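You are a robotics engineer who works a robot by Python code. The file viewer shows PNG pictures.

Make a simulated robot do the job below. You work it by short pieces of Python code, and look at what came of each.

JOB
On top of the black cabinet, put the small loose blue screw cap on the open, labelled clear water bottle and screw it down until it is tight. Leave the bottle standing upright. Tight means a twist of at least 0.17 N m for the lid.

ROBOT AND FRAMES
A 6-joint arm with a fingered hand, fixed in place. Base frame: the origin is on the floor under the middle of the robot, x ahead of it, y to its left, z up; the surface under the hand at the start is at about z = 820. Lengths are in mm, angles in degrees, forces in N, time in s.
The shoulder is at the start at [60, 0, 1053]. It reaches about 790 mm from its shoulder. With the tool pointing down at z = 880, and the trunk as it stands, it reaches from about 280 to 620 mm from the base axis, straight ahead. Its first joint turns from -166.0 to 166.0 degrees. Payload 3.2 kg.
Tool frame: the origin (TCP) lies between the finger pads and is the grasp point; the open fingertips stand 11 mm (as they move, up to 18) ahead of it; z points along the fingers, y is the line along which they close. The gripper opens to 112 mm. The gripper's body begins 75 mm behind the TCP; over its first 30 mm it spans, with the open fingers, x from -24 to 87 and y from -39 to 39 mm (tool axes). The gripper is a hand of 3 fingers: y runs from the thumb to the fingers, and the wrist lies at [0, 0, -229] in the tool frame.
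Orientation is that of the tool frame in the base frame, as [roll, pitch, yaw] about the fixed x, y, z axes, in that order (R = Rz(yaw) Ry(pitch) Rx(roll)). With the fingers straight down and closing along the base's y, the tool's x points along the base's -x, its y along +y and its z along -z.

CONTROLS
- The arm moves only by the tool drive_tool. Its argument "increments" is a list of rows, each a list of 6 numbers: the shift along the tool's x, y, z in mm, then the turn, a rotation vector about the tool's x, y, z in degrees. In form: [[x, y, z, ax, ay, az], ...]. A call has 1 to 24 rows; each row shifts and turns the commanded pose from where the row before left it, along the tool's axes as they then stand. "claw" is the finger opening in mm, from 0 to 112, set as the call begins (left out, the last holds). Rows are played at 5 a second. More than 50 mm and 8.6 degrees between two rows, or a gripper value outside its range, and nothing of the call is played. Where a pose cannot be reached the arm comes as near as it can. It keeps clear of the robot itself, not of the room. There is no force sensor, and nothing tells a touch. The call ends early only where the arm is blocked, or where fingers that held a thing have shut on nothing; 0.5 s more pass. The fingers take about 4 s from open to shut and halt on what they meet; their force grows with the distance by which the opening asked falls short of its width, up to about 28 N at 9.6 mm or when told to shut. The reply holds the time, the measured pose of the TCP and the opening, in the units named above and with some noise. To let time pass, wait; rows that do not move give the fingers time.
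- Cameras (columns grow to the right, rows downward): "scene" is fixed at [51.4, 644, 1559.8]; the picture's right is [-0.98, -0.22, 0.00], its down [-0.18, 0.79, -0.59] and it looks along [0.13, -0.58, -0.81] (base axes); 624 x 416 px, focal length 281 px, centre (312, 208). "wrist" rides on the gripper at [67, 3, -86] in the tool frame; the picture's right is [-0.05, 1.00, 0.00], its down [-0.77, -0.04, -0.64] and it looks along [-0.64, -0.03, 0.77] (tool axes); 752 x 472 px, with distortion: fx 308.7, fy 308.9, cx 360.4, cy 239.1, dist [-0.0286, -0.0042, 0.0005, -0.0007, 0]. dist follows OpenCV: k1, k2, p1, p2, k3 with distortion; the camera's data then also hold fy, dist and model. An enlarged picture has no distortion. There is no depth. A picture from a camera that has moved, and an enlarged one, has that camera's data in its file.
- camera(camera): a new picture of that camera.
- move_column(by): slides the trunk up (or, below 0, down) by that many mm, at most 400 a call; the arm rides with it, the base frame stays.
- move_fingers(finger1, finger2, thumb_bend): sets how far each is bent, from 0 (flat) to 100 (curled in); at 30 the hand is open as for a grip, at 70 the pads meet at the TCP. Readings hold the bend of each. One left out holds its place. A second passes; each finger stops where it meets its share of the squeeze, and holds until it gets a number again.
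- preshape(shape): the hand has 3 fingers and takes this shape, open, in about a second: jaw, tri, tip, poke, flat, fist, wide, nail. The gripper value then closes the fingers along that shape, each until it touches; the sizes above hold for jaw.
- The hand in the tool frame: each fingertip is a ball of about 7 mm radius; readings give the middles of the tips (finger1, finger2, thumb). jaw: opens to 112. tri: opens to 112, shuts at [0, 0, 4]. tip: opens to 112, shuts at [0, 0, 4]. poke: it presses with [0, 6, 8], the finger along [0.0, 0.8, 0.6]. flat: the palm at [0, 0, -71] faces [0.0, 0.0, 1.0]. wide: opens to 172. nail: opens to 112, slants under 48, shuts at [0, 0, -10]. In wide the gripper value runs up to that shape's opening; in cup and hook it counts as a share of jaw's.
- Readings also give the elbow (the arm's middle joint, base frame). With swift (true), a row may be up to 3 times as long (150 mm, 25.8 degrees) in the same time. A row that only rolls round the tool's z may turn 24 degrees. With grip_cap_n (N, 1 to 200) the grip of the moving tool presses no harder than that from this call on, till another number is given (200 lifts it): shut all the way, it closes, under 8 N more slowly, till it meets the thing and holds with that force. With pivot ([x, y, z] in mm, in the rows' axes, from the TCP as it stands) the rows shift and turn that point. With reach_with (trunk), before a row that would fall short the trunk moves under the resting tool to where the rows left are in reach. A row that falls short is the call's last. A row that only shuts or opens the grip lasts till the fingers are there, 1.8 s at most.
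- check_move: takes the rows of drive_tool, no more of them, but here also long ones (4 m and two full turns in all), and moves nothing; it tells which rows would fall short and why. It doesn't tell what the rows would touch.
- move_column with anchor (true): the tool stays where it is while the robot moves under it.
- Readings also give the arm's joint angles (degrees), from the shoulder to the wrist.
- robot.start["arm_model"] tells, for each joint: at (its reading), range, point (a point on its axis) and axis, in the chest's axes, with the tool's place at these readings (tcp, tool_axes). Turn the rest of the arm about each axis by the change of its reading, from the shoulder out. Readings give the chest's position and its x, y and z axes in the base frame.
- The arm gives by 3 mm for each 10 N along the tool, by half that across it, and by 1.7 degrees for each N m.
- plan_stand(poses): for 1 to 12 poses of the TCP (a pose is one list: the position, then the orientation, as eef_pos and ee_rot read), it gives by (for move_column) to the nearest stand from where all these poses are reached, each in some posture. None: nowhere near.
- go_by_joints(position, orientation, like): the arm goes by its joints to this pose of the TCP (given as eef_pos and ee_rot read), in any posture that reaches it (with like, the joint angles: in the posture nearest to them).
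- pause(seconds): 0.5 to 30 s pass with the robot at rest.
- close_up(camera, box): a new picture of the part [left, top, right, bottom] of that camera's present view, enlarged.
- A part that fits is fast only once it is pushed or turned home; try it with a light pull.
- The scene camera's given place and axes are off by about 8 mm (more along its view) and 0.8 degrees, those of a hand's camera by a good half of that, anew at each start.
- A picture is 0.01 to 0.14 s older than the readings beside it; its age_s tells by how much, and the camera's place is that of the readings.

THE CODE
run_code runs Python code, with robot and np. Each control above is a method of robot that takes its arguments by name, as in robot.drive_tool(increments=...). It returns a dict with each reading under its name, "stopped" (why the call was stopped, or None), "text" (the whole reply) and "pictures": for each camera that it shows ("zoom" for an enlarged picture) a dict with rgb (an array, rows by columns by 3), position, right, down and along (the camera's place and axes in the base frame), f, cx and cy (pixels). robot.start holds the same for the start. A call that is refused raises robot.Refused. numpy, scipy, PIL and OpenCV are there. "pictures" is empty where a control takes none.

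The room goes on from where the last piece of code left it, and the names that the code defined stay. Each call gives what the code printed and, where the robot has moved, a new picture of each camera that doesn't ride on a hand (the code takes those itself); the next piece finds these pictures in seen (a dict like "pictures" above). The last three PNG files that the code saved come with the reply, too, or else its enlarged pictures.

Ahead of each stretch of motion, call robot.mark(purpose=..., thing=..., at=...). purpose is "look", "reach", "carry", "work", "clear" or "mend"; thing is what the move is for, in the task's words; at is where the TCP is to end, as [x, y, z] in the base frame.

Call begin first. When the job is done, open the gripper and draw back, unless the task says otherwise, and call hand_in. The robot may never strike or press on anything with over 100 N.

Request:
begin()

```text
The code runs in /workdir/runs/start0.
t: 0.0
eef_pos: [329.0, 91.6, 1167.9]
ee_rot: [179.9, 0.0, 179.9]
width: 112.2
shape: jaw
bend: [30.0, 30.0, 30.0]
fingertips: [[10.0, 62.1, 5.1], [-9.9, 62.4, 4.9], [1.0, -63.0, 3.8]]
joint angles: [-18.9, -1.8, 0.0, 88.9, -37.3, 113.5, -108.4]
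elbow: [83.1, 9.2, 1349.5]
trunk travel left (down, up): [-536.0, 54.0]
chest position: [-0.1, 0.5, 1053.9]
chest axes: [[1.0, 0.0, 0.0], [0.0, 1.0, -0.0001], [0.0, 0.0001, 1.0]]
at 0 s; pictures: scene
```

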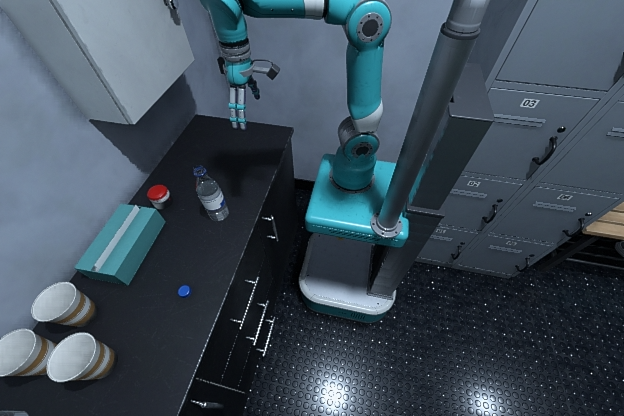

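```python
from PIL import Image
import json
print({k:v for k,v in robot.start.items() if k not in('pictures','text')})
def save(p,name,s=1):
    im=Image.fromarray(np.asarray(p['rgb']).astype(np.uint8))
    if s!=1: im=im.resize((int(im.width*s),int(im.height*s)),Image.LANCZOS)
    im.save(name)
def info(p): print({k:v for k,v in p.items() if k!='rgb'}, p['rgb'].shape)
S0=robot.start['pictures']['scene']; info(S0)
Z1=robot.close_up(camera='scene',box=[165,155,270,225])['pictures']['zoom']; info(Z1); save(Z1,'z1.png')
Z2=robot.close_up(camera='scene',box=[145,265,223,317])['pictures']['zoom']; info(Z2); save(Z2,'z2.png')
W0=robot.camera(camera='wrist')['pictures']['wrist']; info(W0); save(W0,'w0.png')
```

```text
{'stopped': None, 't': 0.0, 'eef_pos': [329.0, 91.6, 1167.9], 'ee_rot': [179.9, 0.0, 179.9], 'width': 112.2, 'shape': 'jaw', 'bend': [30.0, 30.0, 30.0], 'fingertips': [[10.0, 62.1, 5.1], [-9.9, 62.4, 4.9], [1.0, -63.0, 3.8]], 'joint angles': [-18.9, -1.8, 0.0, 88.9, -37.3, 113.5, -108.4], 'elbow': [83.1, 9.2, 1349.5], 'trunk travel left (down, up)': [-536.0, 54.0], 'chest position': [-0.1, 0.5, 1053.9], 'chest axes': [[1.0, 0.0, 0.0], [0.0, 1.0, -0.0001], [0.0, 0.0001, 1.0]], 'arm_model': {'at': [-18.85, -1.78, 0.0, 88.89, -37.28, 113.54, -108.45], 'range': [[-164.0, 164.0], [-84.0, 118.0], [0.0, 0.0], [2.0, 147.0], [-164.0, 164.0], [-164.0, 164.0], [-172.0, 172.0]], 'point': [[60.0, -0.1, -152.2], [60.1, -0.1, 0.1], [57.4, -1.0, 88.7], [83.4, 7.9, 296.7], [160.8, 34.3, 334.8], [328.7, 91.6, 343.8], [328.7, 91.7, 273.8]], 'axis': [[0.0, 0.0001, -1.0], [-0.3231, 0.9463, 0.0001], [0.0, 0.0, 0.0], [-0.3231, 0.9463, 0.0001], [0.9451, 0.3227, 0.0505], [0.2751, 0.8221, -0.4984], [0.0007, 0.0019, -1.0]], 'slides': [False, False, False, False, False, False, False], 'tcp':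 [328.8, 92.0, 115.1], 'tool_axes': [[-1.0, 0.001, -0.0007], [0.001, 1.0, 0.0019], [0.0007, 0.0019, -1.0]]}}
{'position': array([  51.4,  644. , 1559.8]), 'right': array([-0.9758, -0.2189,  0.    ]), 'down': array([-0.1763,  0.7857, -0.5929]), 'along': array([ 0.1298, -0.5785, -0.8053]), 'f': 280.9, 'cx': 312.0, 'cy': 208.0, 'age_s': 0.107} (416, 624, 3)
{'position': array([  51.4,  644. , 1559.8]), 'right': array([-0.9758, -0.2189,  0.    ]), 'down': array([-0.1763,  0.7857, -0.5929]), 'along': array([ 0.1298, -0.5785, -0.8053]), 'f': 1669.6, 'cx': 873.6, 'cy': 315.0, 'age_s': 0.107} (416, 624, 3)
{'position': array([  51.4,  644. , 1559.8]), 'right': array([-0.9758, -0.2189,  0.    ]), 'down': array([-0.1763,  0.7857, -0.5929]), 'along': array([ 0.1298, -0.5785, -0.8053]), 'f': 2247.5, 'cx': 1336.0, 'cy': -456.0, 'age_s': 0.107} (416, 624, 3)
{'position': array([ 260.8,   96.1, 1256.7]), 'right': array([0.0469, 0.9989, 0.0024]), 'down': array([ 0.7705, -0.0378,  0.6362]), 'along': array([ 0.6356, -0.028 , -0.7715]), 'f': 308.7, 'cx': 360.4, 'cy': 239.1, 'fy': 308.9, 'dist': array([-0.0286, -0.0042,  0.0005, -0.0007,  0.    ]), 'model': 'radial', 'age_s': 0.089} (472, 752, 3)
at 0 s; pictures: z1.png, z2.png, w0.png
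```

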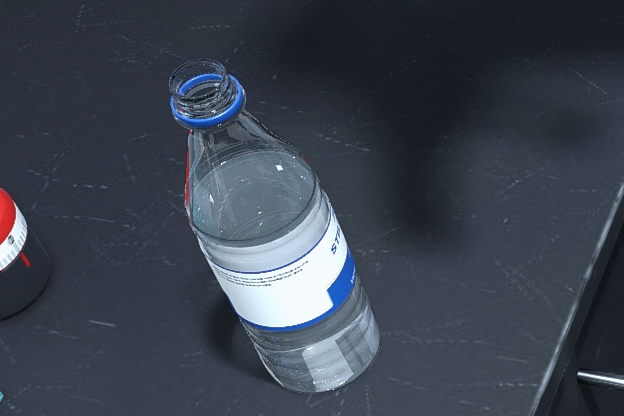

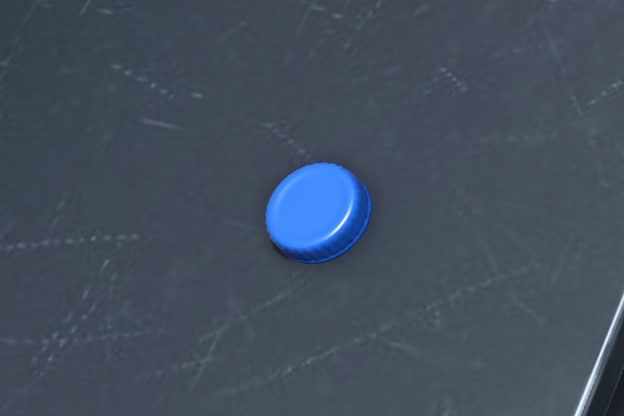

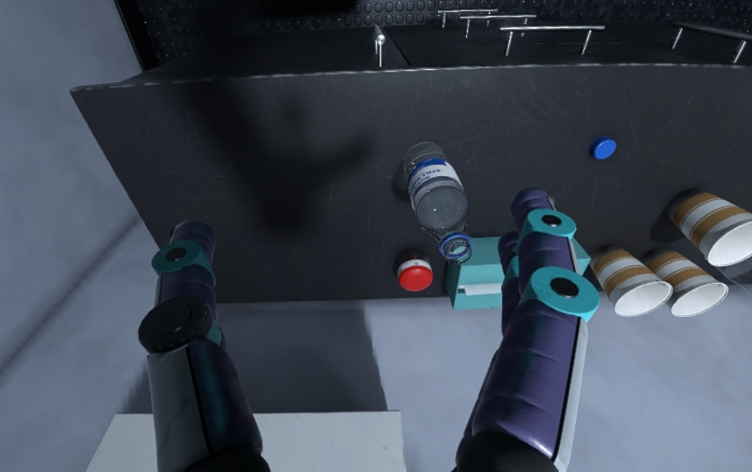

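```python
ZW1=robot.close_up(camera='wrist',box=[340,135,550,267])['pictures']['zoom']; info(ZW1); save(ZW1,'zw1.png')
ZW2=robot.close_up(camera='wrist',box=[555,118,651,178])['pictures']['zoom']; info(ZW2); save(ZW2,'zw2.png')
ZW3=robot.close_up(camera='wrist',box=[407,216,503,276])['pictures']['zoom']; info(ZW3); save(ZW3,'zw3.png')
```

```text
{'position': array([ 260.8,   96.1, 1256.7]), 'right': array([0.0469, 0.9989, 0.0024]), 'down': array([ 0.7705, -0.0378,  0.6362]), 'along': array([ 0.6356, -0.028 , -0.7715]), 'f': 1085.7, 'cx': 72.5, 'cy': 372.5, 'age_s': 0.089} (472, 752, 3)
{'position': array([ 260.8,   96.1, 1256.7]), 'right': array([0.0469, 0.9989, 0.0024]), 'down': array([ 0.7705, -0.0378,  0.6362]), 'along': array([ 0.6356, -0.028 , -0.7715]), 'f': 2209.3, 'cx': -1414.8, 'cy': 909.2, 'age_s': 0.089} (472, 752, 3)
{'position': array([ 260.8,   96.1, 1256.7]), 'right': array([0.0469, 0.9989, 0.0024]), 'down': array([ 0.7705, -0.0378,  0.6362]), 'along': array([ 0.6356, -0.028 , -0.7715]), 'f': 2392.1, 'cx': -361.8, 'cy': 181.8, 'age_s': 0.089} (472, 752, 3)
at 0 s; pictures: zw1.png, zw2.png, zw3.png
```

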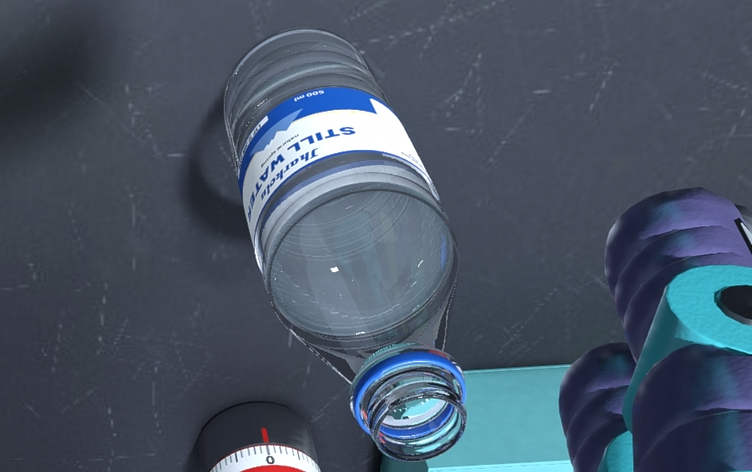

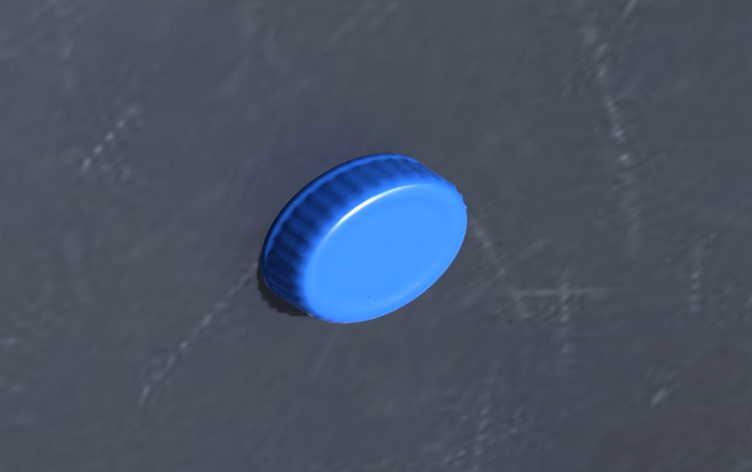

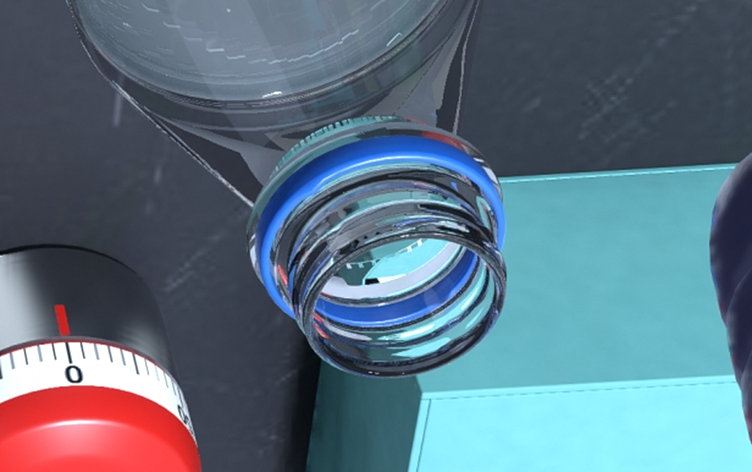

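```python
import cv2
from scipy.spatial.transform import Rotation as Rot
def ray(p,u,v):
    if 'dist' in p:
        K=np.array([[p['f'],0,p['cx']],[0,p.get('fy',p['f']),p['cy']],[0,0,1]])
        x,y=cv2.undistortPoints(np.array([[[u,v]]],float),K,np.array(p['dist']))[0,0]
    else:
        x=(u-p['cx'])/p['f']; y=(v-p['cy'])/p['f']
    d=np.array(p['along'])+x*np.array(p['right'])+y*np.array(p['down'])
    return np.array(p['position'],float), d/np.linalg.norm(d)
def proj(p,X):
    X=np.atleast_2d(X)-p['position']
    z=X@p['along']; x=X@p['right']/z; y=X@p['down']/z
    if 'dist' in p:
        k1,k2,p1,p2,k3=p['dist']; r2=x*x+y*y; s=1+k1*r2+k2*r2*r2
        x,y=x*s+2*p1*x*y+p2*(r2+2*x*x), y*s+p1*(r2+2*y*y)+2*p2*x*y
    return np.c_[p['cx']+p['f']*x,p['cy']+p.get('fy',p['f'])*y]
def tri(rs):
    A=np.zeros((3,3));b=np.zeros(3)
    for o,d in rs:
        M=np.eye(3)-np.outer(d,d);A+=M;b+=M@o
    X=np.linalg.solve(A,b)
    return X,[np.linalg.norm(np.cross(X-o,d)) for o,d in rs]
def onz(p,u,v,z):
    o,d=ray(p,u,v); return o+d*(z-o[2])/d[2]
print('cap top',tri([ray(Z2,311,207),ray(ZW2,384,251)]))
print('mouth',tri([ray(Z1,197,79),ray(ZW3,403,305)]))
for z in (820,830): print(onz(Z2,311,207,z),onz(ZW2,384,251,z))
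Z3=robot.close_up(camera='scene',box=[180,158,222,186])['pictures']['zoom']; info(Z3); save(Z3,'z3.png')
Z4=robot.close_up(camera='scene',box=[190,40,340,140])['pictures']['zoom']; save(Z4,'z4.png')
save(S0,'s0.png',2)
print('corner',tri([ray(S0,293,128),ray(W0,71,90)]))
```

```text
cap top (array([455.46446021, 456.81129956, 818.37749445]), [np.float64(7.606756359936828), np.float64(7.606756359936877)])
mouth (array([ 473.43444858,  188.3720563 , 1018.52900024]), [np.float64(7.45424132839756), np.float64(7.454241328397584)])
[445.99287396 457.66106021 820.        ] [463.07429929 458.79801241 820.        ]
[440.65909627 460.17983474 830.        ] [458.44241701 450.49258506 830.        ]
{'position': array([  51.4,  644. , 1559.8]), 'right': array([-0.9758, -0.2189,  0.    ]), 'down': array([-0.1763,  0.7857, -0.5929]), 'along': array([ 0.1298, -0.5785, -0.8053]), 'f': 4173.9, 'cx': 1961.1, 'cy': 742.9, 'age_s': 0.107} (416, 624, 3)
corner (array([ 354.68264685, -340.66781304,  767.01706046]), [np.float64(4.4493300827440105), np.float64(4.449330082744068)])
at 0 s; pictures: z3.png, z4.png, s0.png
```

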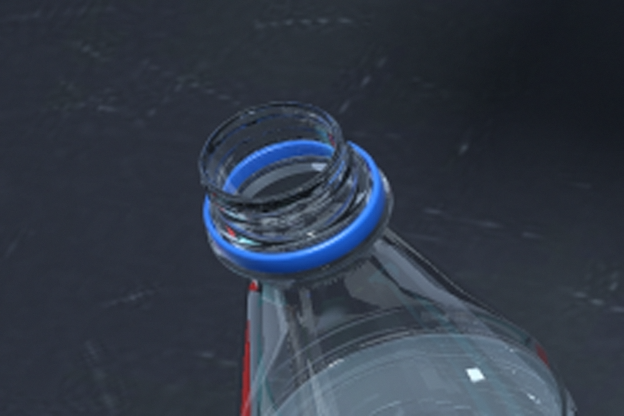

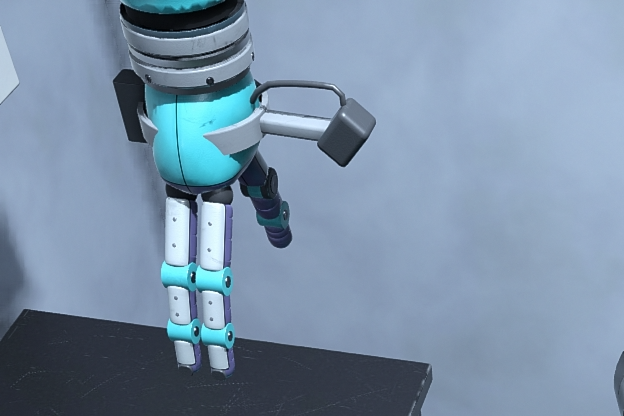

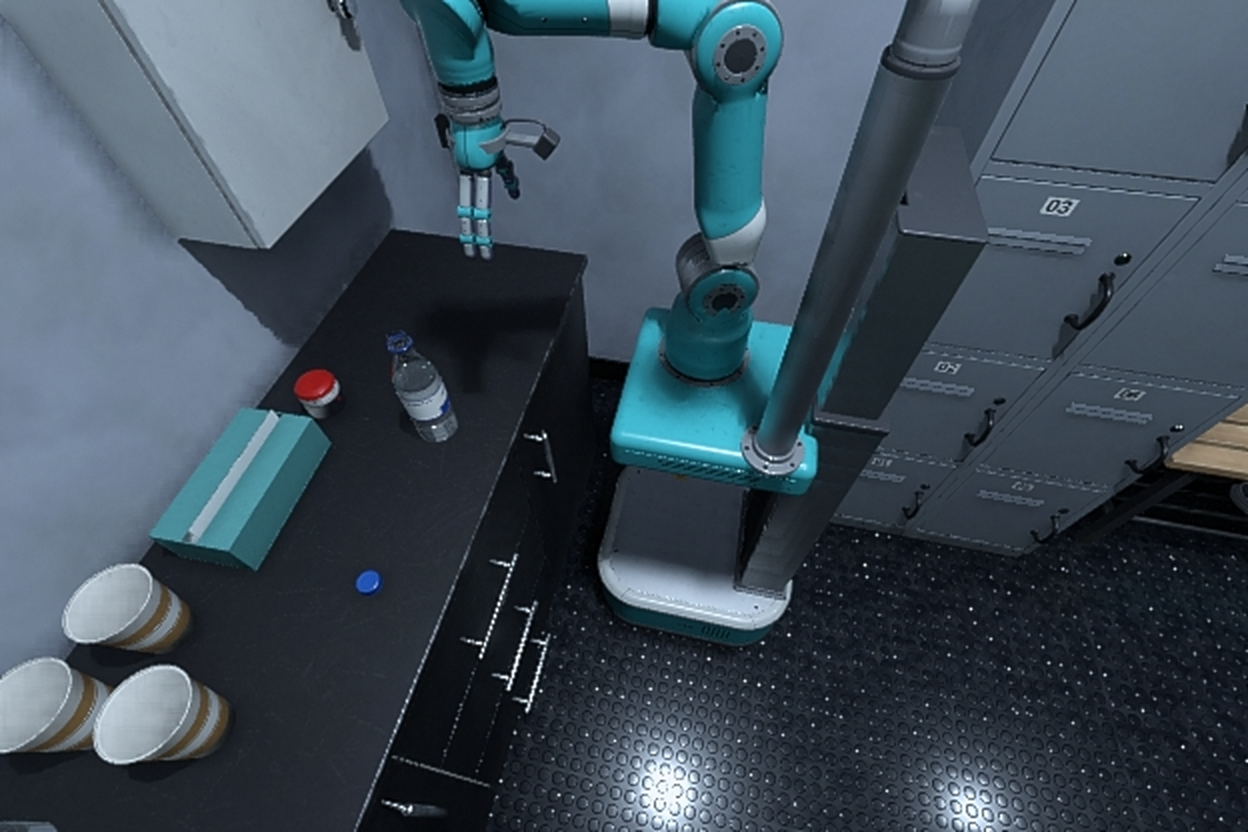

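```python
print('wall', onz(W0,300,302,820), onz(S0,196,115,820))
def onx(p,u,v,x):
    o,d=ray(p,u,v); return o+d*(x-o[0])/d[0]
for xw in (800,850,900):
    print(xw,onx(W0,400,410,xw),onx(S0,90,120,xw))
X,e=tri([ray(W0,400,410),ray(S0,90,120)]); print(X,e)
print('cupboard front',onz(S0,132,124,X[2]),onz(S0,194,60,X[2]))
print('cups',onz(S0,72,357,930),onz(S0,53,301,930), 'box',onz(S0,128,284,820))
for yaw in (180,-150,-120):
    print(yaw,robot.plan_stand(poses=[[455,457,836,180,0,yaw],[455,457,900,180,0,yaw],[473,188,1070,180,0,yaw],[473,188,1020,180,0,yaw]])['text'])
def Rof(rpy): return Rot.from_euler('xyz',rpy,degrees=True)
def rows_between(p0,R0,poses):
    rows=[]
    for p,R in poses:
        rows.append(list(R0.inv().apply(np.array(p)-p0))+list((R0.inv()*R).as_rotvec(degrees=True)))
        p0,R0=np.array(p,float),R
    return [[float(x) for x in r] for r in rows]
p0=np.array(robot.start['eef_pos']);R0=Rof(robot.start['ee_rot'])
r=robot.check_move(increments=rows_between(p0,R0,[([455,457,930],Rof([180,0,-130])),([455,457,836],Rof([180,0,-130])),([455,400,1070],Rof([180,0,-130])),([473,188,1070],Rof([180,0,-130]))]))
print(r)
```

```text
wall [793.61731711 -61.28975307 820.        ] [ 769.49260959 -264.93078059  820.        ]
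800 [ 800.          136.58830188 1047.46845757] [ 800.          133.84685838 1074.76588717]
850 [ 850.          140.34278091 1028.06642285] [ 850.           99.77304449 1042.36980697]
900 [ 900.          144.09725995 1008.66438813] [ 900.           65.6992306  1009.97372676]
[ 802.68866822  132.68793733 1059.13557589] [np.float64(12.435187228946202), np.float64(12.435187228946326)]
cupboard front [ 695.41614275  107.31297487 1059.13557589] [ 693.94768798 -270.67201414 1059.13557589]
cups [540.71073939 658.22507135 930.        ] [662.05775896 570.72152648 930.        ] box [603.95192087 473.52435387 820.        ]
180 by: None
-150 by: None
-120 by: None
{'stopped': None, 'text': 'would fall short: row 1, 2, 3, 4 (row 1: the arm is stretched; short by 79.0 mm and 9.0 degrees; another posture of the arm reaches the last pose; with reach_with the robot looks for a place from which the rows are in reach)\nfingertips at the last pose, as now bent (base frame): [[419.0, 221.0, 1066.0], [432.0, 236.0, 1066.0], [521.0, 148.0, 1067.0]]', 'would fall short': 'row 1, 2, 3, 4 (row 1: the arm is stretched; short by 79.0 mm and 9.0 degrees; another posture of the arm reaches the last pose; with reach_with the robot looks for a place from which the rows are in reach)', 'fingertips at the last pose, as now bent (base frame)': [[419.0, 221.0, 1066.0], [432.0, 236.0, 1066.0], [521.0, 148.0, 1067.0]], 'pictures': {}}
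at 0 s; pictures: scene
```

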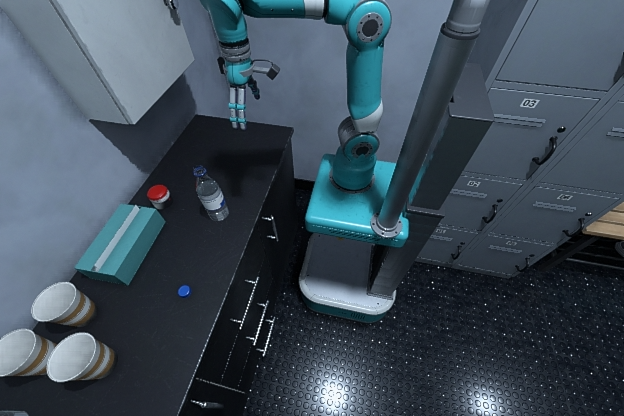

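```python
from scipy.optimize import least_squares
from scipy.spatial import ConvexHull
def bluemask(p):
    a=p['rgb'].astype(int)
    m=((a[...,2]-a[...,0]>45)&(a[...,2]>1.45*a[...,1])).astype(np.uint8)
    m=cv2.morphologyEx(m,cv2.MORPH_CLOSE,np.ones((5,5),np.uint8))
    return m
def contour(p):
    cs,_=cv2.findContours(bluemask(p),cv2.RETR_EXTERNAL,cv2.CHAIN_APPROX_NONE)
    return max(cs,key=cv2.contourArea)[:,0,:].astype(float)
th=np.linspace(0,2*np.pi,120,endpoint=False)
def capmodel(R,H,b):
    pr=[(R,0),(R,H-b),(R-b*(1-np.cos(np.pi/6)),H-b/2),(R-b/2,H-b*(1-np.cos(np.pi/6))),(R-b,H)]
    return np.vstack([np.c_[r*np.cos(th),r*np.sin(th),0*th+z] for r,z in pr])
def sdist(uv,c):
    h=ConvexHull(uv); return (c@h.equations[:,:2].T+h.equations[:,2]).max(1)
for p in (ZW2,Z2):
    c=contour(p)
    f=lambda x: sdist(proj(p,capmodel(x[2],x[3],x[4])+[x[0],x[1],820]),c)
    s=least_squares(f,[455,457,15,11,2],loss='soft_l1'); print(s.x.round(2),np.std(s.fun))
AM=robot.start['arm_model']
def fk(q,dz=0):
    R=Rot.identity();t=np.zeros(3)
    for i in range(7):
        a=np.array(AM['axis'][i])
        if not a.any(): continue
        a=a/np.linalg.norm(a);pt=np.array(AM['point'][i])
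        Ri=Rot.from_rotvec(a*np.radians(q[i]-AM['at'][i]))
        t=t+R.apply(pt-Ri.apply(pt));R=R*Ri
    return R.apply(AM['tcp'])+t+[0,0,1053+dz], R*Rot.from_matrix(np.array(AM['tool_axes']).T)
def ik(p,R,q0,dz=0):
    def f(q):
        pp,RR=fk(q,dz); return np.r_[pp-p,200*(RR*R.inv()).as_rotvec(),q[2]]
    s=least_squares(f,q0); return s.x,np.linalg.norm(s.fun)
def Rtilt(yaw,tilt): return Rof([180,0,yaw])*Rot.from_euler('y',-tilt,degrees=True)
for tilt in (10,11,12,13,14,16):
    R=Rtilt(-131,tilt); p=np.array([457,457,830])-R.apply([0,0,8])
    q,e=ik(p,R,AM['at'])
    r=robot.check_move(increments=rows_between(p0,R0,[(p-R.apply([0,0,60]),R),(p,R)]))
    print(tilt,R.apply([0,0,1]).round(2),q.round(1),round(e,2),r['text'])
```

```text
[457.96 448.96  15.77  14.93   6.03] 0.5553651259668592
[439.99 459.99  15.4   14.67   5.17] 0.3325933642384092
10 [ 0.11  0.13 -0.98] [ -49.    82.5   -0.    13.9  -25.4   86.9 -115.3] 2.22 every row is in reach
fingertips at the last pose, as now bent (base frame): [[403.0, 490.0, 832.0], [416.0, 505.0, 835.0], [504.0, 416.0, 835.0]]
11 [ 0.13  0.14 -0.98] [ -49.    79.8    0.    19.8  -23.6   82.3 -113.6] 0.0 every row is in reach
fingertips at the last pose, as now bent (base frame): [[403.0, 490.0, 832.0], [416.0, 505.0, 835.0], [504.0, 416.0, 835.0]]
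12 [ 0.14  0.16 -0.98] [ -49.    75.6   -0.    29.   -21.    74.8 -110.9] 0.0 every row is in reach
fingertips at the last pose, as now bent (base frame): [[403.0, 490.0, 831.0], [416.0, 505.0, 836.0], [504.0, 416.0, 835.0]]
13 [ 0.15  0.17 -0.97] [ -49.    73.1    0.    34.3  -19.3   70.  -109.3] 0.0 every row is in reach
fingertips at the last pose, as now bent (base frame): [[403.0, 490.0, 831.0], [416.0, 505.0, 836.0], [504.0, 416.0, 835.0]]
14 [ 0.16  0.18 -0.97] [ -49.    71.2   -0.    38.6  -18.    65.9 -107.9] 0.0 every row is in reach
fingertips at the last pose, as now bent (base frame): [[403.0, 490.0, 831.0], [416.0, 505.0, 836.0], [504.0, 416.0, 835.0]]
16 [ 0.18  0.21 -0.96] [ -49.    68.3   -0.    45.4  -15.8   58.9 -105.7] 0.0 every row is in reach
fingertips at the last pose, as now bent (base frame): [[403.0, 490.0, 831.0], [416.0, 505.0, 836.0], [504.0, 416.0, 835.0]]
at 0 s; pictures: scene
```

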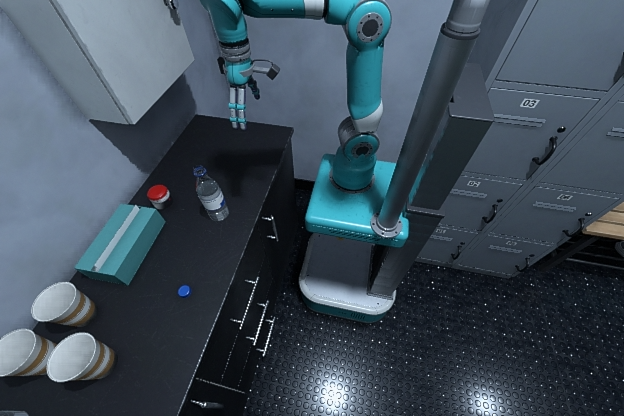

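```python
from scipy.spatial.transform import Slerp
def ease(n):
    s=np.arange(1,n+1)/n; return 0.5*s+0.5*(3*s*s-2*s**3)
def line(pa,Ra,pb,Rb,n):
    sl=Slerp([0,1],Rot.concatenate([Ra,Rb]))
    return [(pa+(np.array(pb)-pa)*s,sl(min(s,1))) for s in ease(n)]
CMD=[p0.copy(),R0]
def show(r): print({k:r[k] for k in ('stopped','t','eef_pos','ee_rot','width','bend','fingertips','joint angles','chest position') if k in r})
def go(poses,**kw):
    r=robot.drive_tool(increments=rows_between(CMD[0],CMD[1],poses),**kw)
    CMD[0],CMD[1]=np.array(poses[-1][0],float),poses[-1][1]
    show(r); print('cmd',CMD[0].round(1),CMD[1].as_euler('xyz',degrees=True).round(1))
    return r
rr=robot.camera(camera='wrist'); print(rr.keys(), rr['text'])
Rg=Rtilt(-131,11); pg=np.array([451,453,830])-Rg.apply([0,0,8])
pa=pg-Rg.apply([0,0,95])
robot.mark(purpose='reach',thing='small loose blue screw cap',at=[float(v) for v in pg])
r=go(line(CMD[0],CMD[1],pa,Rg,14),claw=56)
print(r['pictures'].keys())
W1=robot.camera(camera='wrist')['pictures']['wrist']; info(W1); save(W1,'w1.png')
```

```text
dict_keys(['stopped', 'text', 'taken', 'pictures']) taken
{'stopped': None, 't': 3.4, 'eef_pos': [438.1, 438.1, 929.8], 'ee_rot': [-179.8, 10.9, -130.9], 'width': 55.5, 'bend': [50.0, 50.0, 50.0], 'fingertips': [[9.4, 35.4, 4.3], [-9.6, 35.4, 3.8], [0.1, -35.0, 4.8]], 'joint angles': [-49.3, 59.4, 0.0, 42.2, -22.9, 79.8, -112.4], 'chest position': [-0.1, 0.5, 1054.0]}
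cmd [438.1 438.2 931.1] [-180.   11. -131.]
dict_keys([])
{'position': array([ 380.7,  378.3, 1004.3]), 'right': array([-0.7242,  0.6895,  0.0055]), 'down': array([0.444 , 0.4602, 0.7688]), 'along': array([ 0.5277,  0.5592, -0.6394]), 'f': 308.7, 'cx': 360.4, 'cy': 239.1, 'fy': 308.9, 'dist': array([-0.0286, -0.0042,  0.0005, -0.0007,  0.    ]), 'model': 'radial', 'age_s': 0.115} (472, 752, 3)
at 3 s; pictures: scene, w1.png
```

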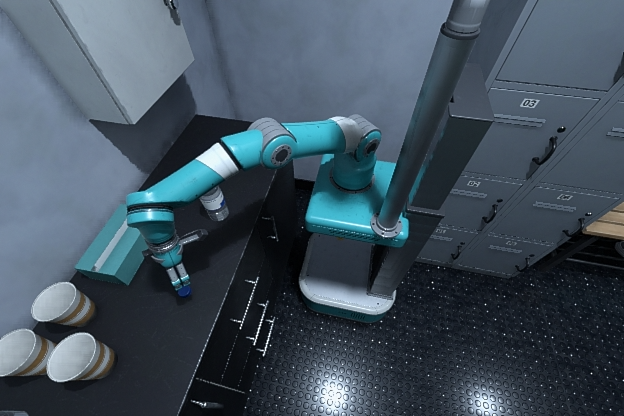

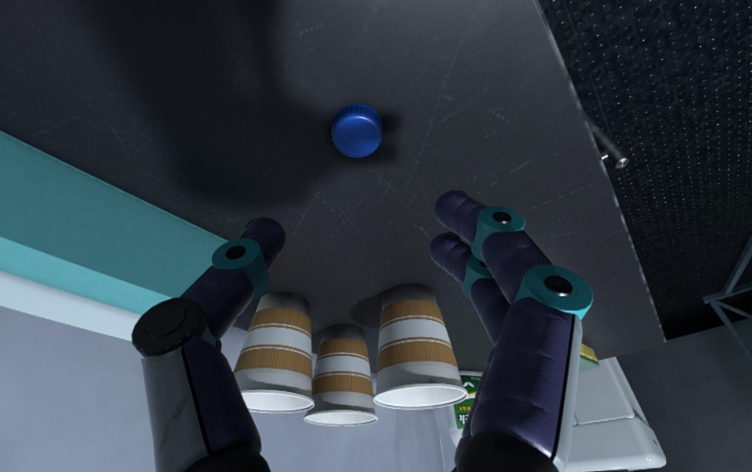

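```python
r1=r; S1=seen['scene']
def zoom(cam,box,name=None):
    p=robot.close_up(camera=cam,box=[int(b) for b in box])['pictures']['zoom']
    if name: save(p,name)
    return p
A1=zoom('wrist',[297,92,417,168],'a1.png'); info(A1)
A2=zoom('wrist',[225,140,505,316],'a2.png'); info(A2)
A3=zoom('scene',[125,225,239,301],'a3.png'); info(A3)
```

```text
{'position': array([ 380.7,  378.3, 1004.3]), 'right': array([-0.7242,  0.6895,  0.0055]), 'down': array([0.444 , 0.4602, 0.7688]), 'along': array([ 0.5277,  0.5592, -0.6394]), 'f': 1885.7, 'cx': 396.4, 'cy': 906.1, 'age_s': 0.115} (472, 752, 3)
{'position': array([ 380.7,  378.3, 1004.3]), 'right': array([-0.7242,  0.6895,  0.0055]), 'down': array([0.444 , 0.4602, 0.7688]), 'along': array([ 0.5277,  0.5592, -0.6394]), 'f': 819.5, 'cx': 363.0, 'cy': 265.8, 'age_s': 0.115} (472, 752, 3)
{'position': array([  51.4,  644. , 1559.8]), 'right': array([-0.9758, -0.2189,  0.    ]), 'down': array([-0.1763,  0.7857, -0.5929]), 'along': array([ 0.1298, -0.5785, -0.8053]), 'f': 1537.8, 'cx': 1023.6, 'cy': -93.1, 'age_s': 0.099} (416, 624, 3)
at 3 s; pictures: a1.png, a2.png, a3.png
```

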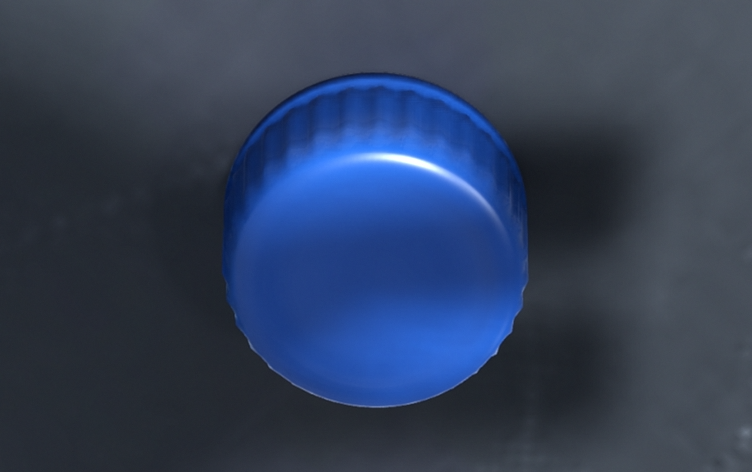

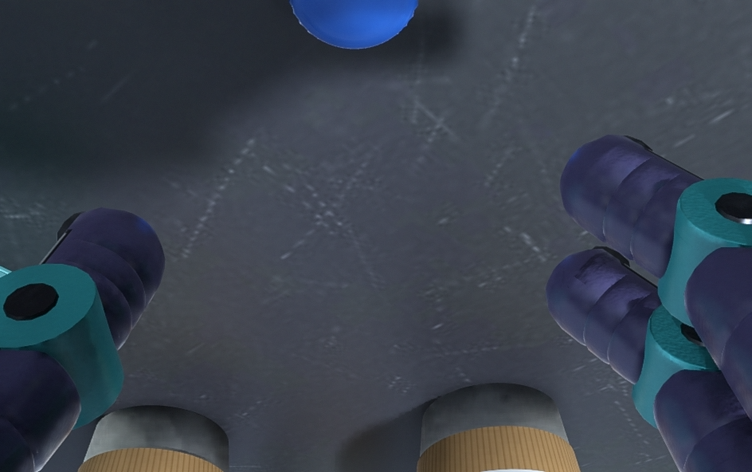

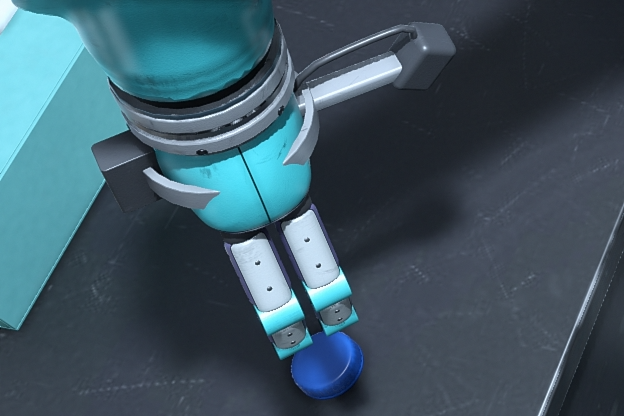

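```python
def camR(p): 
    return Rot.from_matrix(np.c_[p['right'],p['down'],p['along']])
for p,rd in ((W0,robot.start),(W1,r1)):
    R=Rof(rd['ee_rot']); print(R.inv().apply(p['position']-rd['eef_pos']).round(2),(R.inv()*camR(p)).as_matrix().T.round(4).tolist())
def overlay(p,curves,name,s=1):
    im=np.ascontiguousarray(p['rgb'].astype(np.uint8))
    if s!=1: im=cv2.resize(im,None,fx=s,fy=s,interpolation=cv2.INTER_CUBIC)
    for c in curves:
        uv=proj(p,c)*s
        cv2.polylines(im,[np.round((uv-0.5)*16).astype(np.int32)],True,(255,255,0),1,cv2.LINE_AA,4)
    Image.fromarray(im).save(name)
def ballc(p,c,r=7):
    d=c-p['position'];d/=np.linalg.norm(d);a=np.cross(d,[0,0,1.]);a/=np.linalg.norm(a);b=np.cross(d,a)
    return c+r*(np.outer(np.cos(th),a)+np.outer(np.sin(th),b))
def tips(rd): return Rof(rd['ee_rot']).apply(rd['fingertips'])+rd['eef_pos']
overlay(A2,[ballc(A2,c) for c in tips(r1)],'o1.png',2)
overlay(W0,[ballc(W0,c) for c in tips(robot.start)],'o2.png',2)
def bluemask(p):
    a=p['rgb'].astype(int)
    m=((a[...,2]-a[...,0]>32)&(a[...,2]>1.45*a[...,1])&(a[...,2]>2.0*a[...,0])).astype(np.uint8)
    return cv2.morphologyEx(m,cv2.MORPH_CLOSE,np.ones((5,5),np.uint8))
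cs=[(p,contour(p)+0.5) for p in (ZW2,A1)]
f=lambda x: np.concatenate([sdist(proj(p,capmodel(x[3],x[4],x[5])+x[:3]),c) for p,c in cs])
s=least_squares(f,[455,457,820,15,12,2],loss='soft_l1'); print(s.x.round(2),np.std(s.fun))
```

```text
[ 68.21   4.54 -88.79] [[-0.0452, 0.999, -0.0007], [-0.7706, -0.0353, -0.6363], [-0.6357, -0.0282, 0.7714]]
[ 67.2    3.92 -88.82] [[-0.0472, 0.9989, 0.0], [-0.7724, -0.0365, -0.6341], [-0.6334, -0.03, 0.7733]]
[462.51 462.29 803.58  17.48  15.61   6.59] 6.897885640599529
at 3 s; pictures: o1.png, o2.png
```

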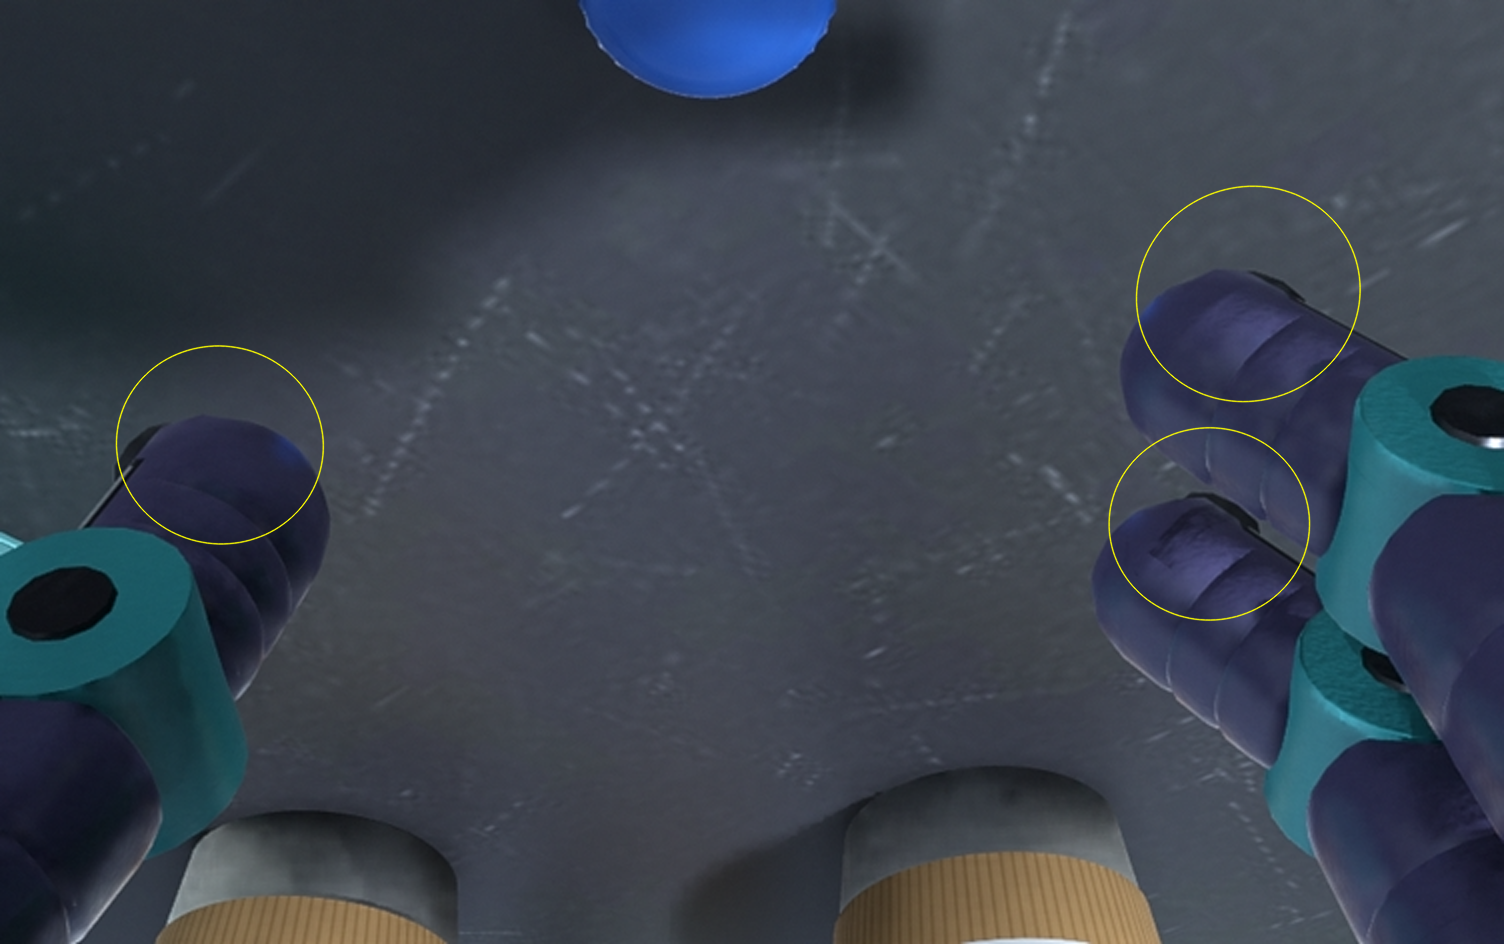

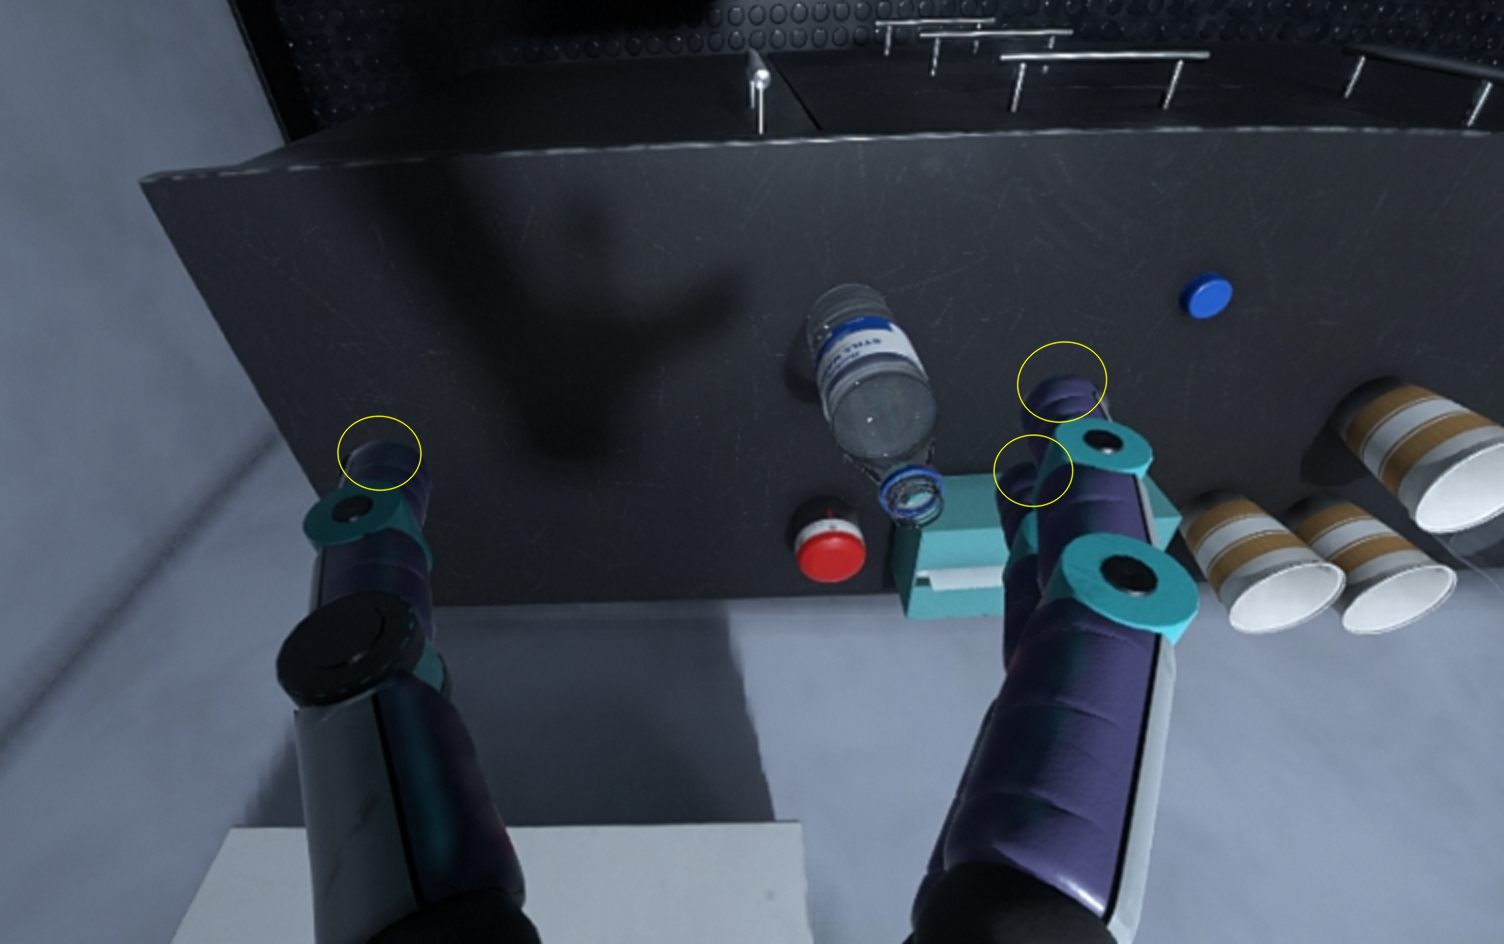

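```python
def tiles(cam,x0,y0,x1,y1,w,h):
    out=[]
    for y in np.linspace(y0,y1-h,max(1,int(np.ceil((y1-y0)/h)))):
        for x in np.linspace(x0,x1-w,max(1,int(np.ceil((x1-x0)/w)))):
            out.append(zoom(cam,[x,y,x+w,y+h]))
    return out
T1=tiles('wrist',0,0,660,360,220,138)
TS=tiles('scene',20,110,300,416,105,70)
print(len(T1),len(TS))
def ortho(ps,x0,x1,y0,y1,z,res=0.4):
    xs=np.arange(x0,x1,res);ys=np.arange(y0,y1,res)
    X,Y=np.meshgrid(xs,ys,indexing='ij');P=np.c_[X.ravel(),Y.ravel(),np.full(X.size,z)]
    out=np.zeros(X.shape+(3,),np.uint8);idx=-np.ones(X.shape,int)
    for i,p in enumerate(ps):
        uv=(proj(p,P)-0.5).astype(np.float32).reshape(X.shape+(2,))
        h,w=p['rgb'].shape[:2]
        D=(P-p['position']);ca=(D@p['along'])/np.linalg.norm(D,axis=1)
        ok=(uv[...,0]>1)&(uv[...,0]<w-2)&(uv[...,1]>1)&(uv[...,1]<h-2)&(ca.reshape(X.shape)>0.45)
        im=cv2.remap(p['rgb'].astype(np.uint8),uv[...,0],uv[...,1],cv2.INTER_CUBIC)
        out[ok]=im[ok];idx[ok]=i
    return out,idx
def hp(im):
    g=cv2.cvtColor(im,cv2.COLOR_RGB2GRAY).astype(np.float32)
    return cv2.GaussianBlur(g,(0,0),1.3)-cv2.GaussianBlur(g,(0,0),6)
ims=[ortho(ps,330,620,100,700,820,0.5)[0] for ps in ([W0,ZW1,ZW2],[W1]+T1,[S0]+TS+[Z1,Z2])]
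Image.fromarray(np.clip(np.vstack([128+12*hp(i) for i in ims]),0,255).astype(np.uint8)).save('or.png')
```

```text
9 15
at 3 s; pictures: or.png
```

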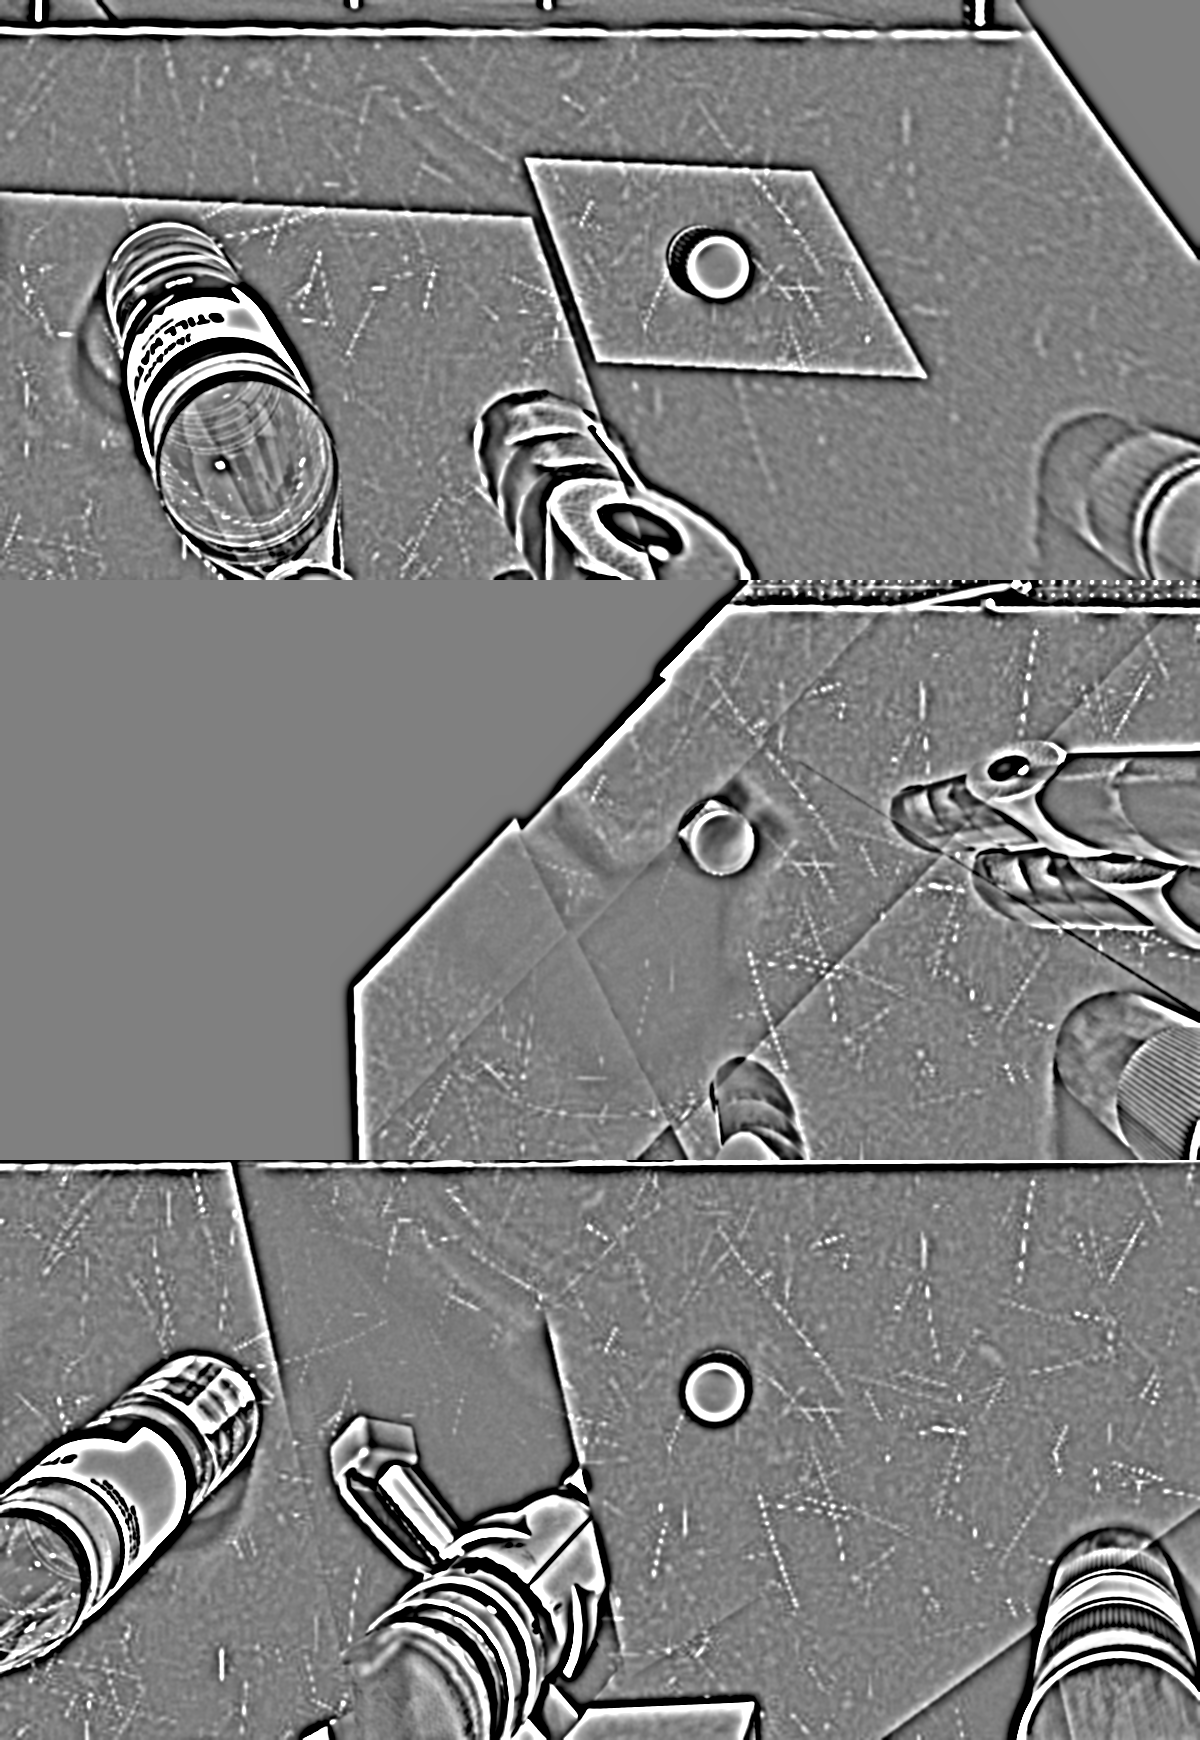

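```python
ST={'S':dict(pics=[S0]+TS+[Z1,Z2],cam='s'),'0':dict(pics=[W0,ZW1,ZW2],cam='w',rd=robot.start),'1':dict(pics=[W1]+T1,cam='w',rd=r1)}
for k,s_ in ST.items():
    s_['p0']=np.array(s_['pics'][0]['position'],float); s_['R0']=camR(s_['pics'][0]); s_['p']=s_['p0'].copy(); s_['R']=s_['R0']
def fix(p,k):
    q=dict(p);M=ST[k]['R'].as_matrix();q['position']=ST[k]['p'];q['right'],q['down'],q['along']=M.T;return q
def nray(p,u,v):
    o,d=ray(p,u,v); return camR(p).inv().apply(d)
ZT=820.
def orthohp(k,box,res):
    out=None
    for p in ST[k]['pics']:
        im,idx=ortho([fix(p,k)],*box,ZT,res)
        m=cv2.erode((idx>=0).astype(np.uint8),np.ones((3,3),np.uint8)).astype(np.float32)
        if out is None: out=np.zeros(m.shape,np.float32);M=np.zeros(m.shape,bool)
        if not m.any(): continue
        g=np.log(cv2.cvtColor(im,cv2.COLOR_RGB2GRAY).astype(np.float32)+10)*m
        B=lambda a,s: cv2.GaussianBlur(a,(0,0),s)
        h=B(g,1.2)/(B(m,1.2)+1e-6)-B(g,5)/(B(m,5)+1e-6)
        out[m>0]=h[m>0];M|=m>0
    return np.clip(out,-.12,.12),M
def match(a,b,box,res=0.5,search=44,half=36,thr=0.5):
    A,MA=orthohp(a,box,res);B,MB=orthohp(b,box,res);out=[]
    for i in range(half+search,A.shape[0]-half-search,half):
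        for j in range(half+search,A.shape[1]-half-search,half):
            if not MA[i-half:i+half,j-half:j+half].all() or not MB[i-half:i+half,j-half:j+half].all(): continue
            t=A[i-half:i+half,j-half:j+half]
            if (t<-0.06).mean()>0.004: continue
            c=cv2.matchTemplate(B[i-half-search:i+half+search,j-half-search:j+half+search],t,cv2.TM_CCOEFF_NORMED)
            _,mx,_,(v,u)=cv2.minMaxLoc(c)
            if mx<thr or min(u,v)<1 or max(u,v)>2*search-1: continue
            du=0.5*(c[u-1,v]-c[u+1,v])/(c[u-1,v]-2*mx+c[u+1,v]);dv=0.5*(c[u,v-1]-c[u,v+1])/(c[u,v-1]-2*mx+c[u,v+1])
            Pa=np.array([box[0]+i*res,box[2]+j*res,ZT]);Pb=Pa+[(u+du-search)*res,(v+dv-search)*res,0]
            da=ST[a]['R'].inv().apply(Pa-ST[a]['p']);db=ST[b]['R'].inv().apply(Pb-ST[b]['p'])
            out.append(np.r_[da/np.linalg.norm(da),db/np.linalg.norm(db),Pb[:2]-Pa[:2]])
    out=np.array(out)
    if len(out):
        med=np.median(out[:,6:],0); out=out[np.linalg.norm(out[:,6:]-med,axis=1)<8]; print(a,b,len(out),med.round(2))
    return out
MT={}
for a,b,box in (('0','S',(300,800,-280,700)),('1','S',(300,700,300,760)),('0','1',(300,700,300,700))):
    MT[a,b]=match(a,b,box)
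TIPOBS=[(nray(A2,614,187.5),[9.9,35.2,4.2]),(nray(A2,594,295),[-9.9,35.2,4.2]),(nray(A2,114,257.5),[0,-35.3,4.2])]
CT=np.array([67.7,4.2,-88.8]); RT=Rot.concatenate([Rof(robot.start['ee_rot']).inv()*camR(W0),Rof(r1['ee_rot']).inv()*camR(W1)]).mean()
PTS=[[('S',nray(Z3,272,154)),('0',nray(ZW3,403,305))]]
def BA(usetips=1.0):
    ks=list(ST)
    def poses(x):
        o={}
        for i,k in enumerate(ks):
            e=x[7+6*i:13+6*i];s_=ST[k]
            p=s_['p0']+e[:3];R=Rot.from_rotvec(np.radians(e[3:]))*s_['R0']
            if s_['cam']=='w': p=p+R.apply(x[1:4]);R=R*Rot.from_rotvec(np.radians(x[4:7]))
            o[k]=(p,R)
        return o
    def rob(r): return np.sign(r)*np.sqrt(2*np.log1p(r*r/2))
    def f(x,dbg=False):
        P=poses(x);res=[[(x[0]-820)/5],x[1:4]/3,x[4:7]/0.4]
        for i,k in enumerate(ks):
            e=x[7+6*i:13+6*i]
            res.append(e/([.35]*3+[.1]*3 if ST[k]['cam']=='w' else [8]*3+[.8]*3))
        for (a,b),m in MT.items():
            if not len(m): continue
            X=[]
            for k,d in ((a,m[:,:3]),(b,m[:,3:6])):
                d=P[k][1].apply(d);X.append(P[k][0]+d*((x[0]-P[k][0][2])/d[:,2])[:,None])
            e=(X[0]-X[1])[:,:2].ravel();res.append(rob(e/0.25))
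            if dbg: print(a,b,'med err',np.median(abs(e)).round(3))
        c=CT+RT.apply(x[1:4]);R=RT*Rot.from_rotvec(np.radians(x[4:7]))
        for d,t in TIPOBS:
            e=np.cross(R.apply(d),np.array(t)-c);res.append(e*usetips)
            if dbg: print('tip',np.linalg.norm(e).round(2))
        for ob in PTS:
            rs=[(P[k][0],P[k][1].apply(d)) for k,d in ob];X,e=tri(rs)
            for o,d in rs: res.append(np.cross(X-o,d)/0.3)
            if dbg: print('pt',X.round(1),np.round(e,2))
        return np.concatenate(res)
    s=least_squares(f,np.r_[820,np.zeros(6+6*len(ks))],x_scale='jac');x=s.x;f(x,True)
    sd=np.sqrt(np.diag(np.linalg.inv(s.jac.T@s.jac)))
    print('zt,mount',x[:7].round(2),'sd',sd[:7].round(2));print(x[7:].reshape(-1,6).round(2))
    for k,(p,R) in poses(x).items(): ST[k]['p'],ST[k]['R']=p,R
    return x
x=BA(0.0); x=BA(0.7); ZT=x[0]
```

```text
0 S 217 [-16.43  13.32]
1 S 85 [-18.12   3.1 ]
0 1 54 [-2.28  7.12]
0 S med err 0.103
1 S med err 0.143
0 1 med err 0.076
tip 2.41
tip 2.53
tip 2.73
pt [ 462.7  187.3 1031.9] [0.22 0.22]
zt,mount [ 8.2007e+02  1.7200e+00 -4.9000e+00 -2.7600e+00  1.7000e-01  3.0000e-01
 -1.6000e-01] sd [2.5  1.57 1.96 1.89 0.08 0.2  0.2 ]
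[[-1.460e+00 -3.300e+00  1.295e+01  1.200e-01 -3.100e-01 -4.200e-01]
 [-2.000e-02  1.100e-01 -4.000e-02 -3.000e-02  1.000e-02 -1.000e-02]
 [ 2.000e-02 -1.000e-01  2.000e-02  2.000e-02  2.000e-02  3.000e-02]]
0 S med err 0.106
1 S med err 0.146
0 1 med err 0.076
tip 0.74
tip 0.67
tip 0.62
pt [ 462.9  184.9 1032.9] [0.2 0.2]
zt,mount [ 8.2077e+02 -1.1000e-01 -4.4900e+00 -3.9400e+00  1.6000e-01  1.5000e-01
 -1.0000e-02] sd [1.39 0.7  0.77 1.25 0.08 0.12 0.12]
[[-1.30e-01 -3.56e+00  1.48e+01  1.30e-01 -3.10e-01 -6.40e-01]
 [ 4.00e-02  1.60e-01  5.00e-02 -0.00e+00  1.00e-02 -1.00e-02]
 [-4.00e-02 -1.60e-01 -8.00e-02  1.00e-02  1.00e-02  3.00e-02]]
at 3 s; pictures: none, as the robot has not moved
```

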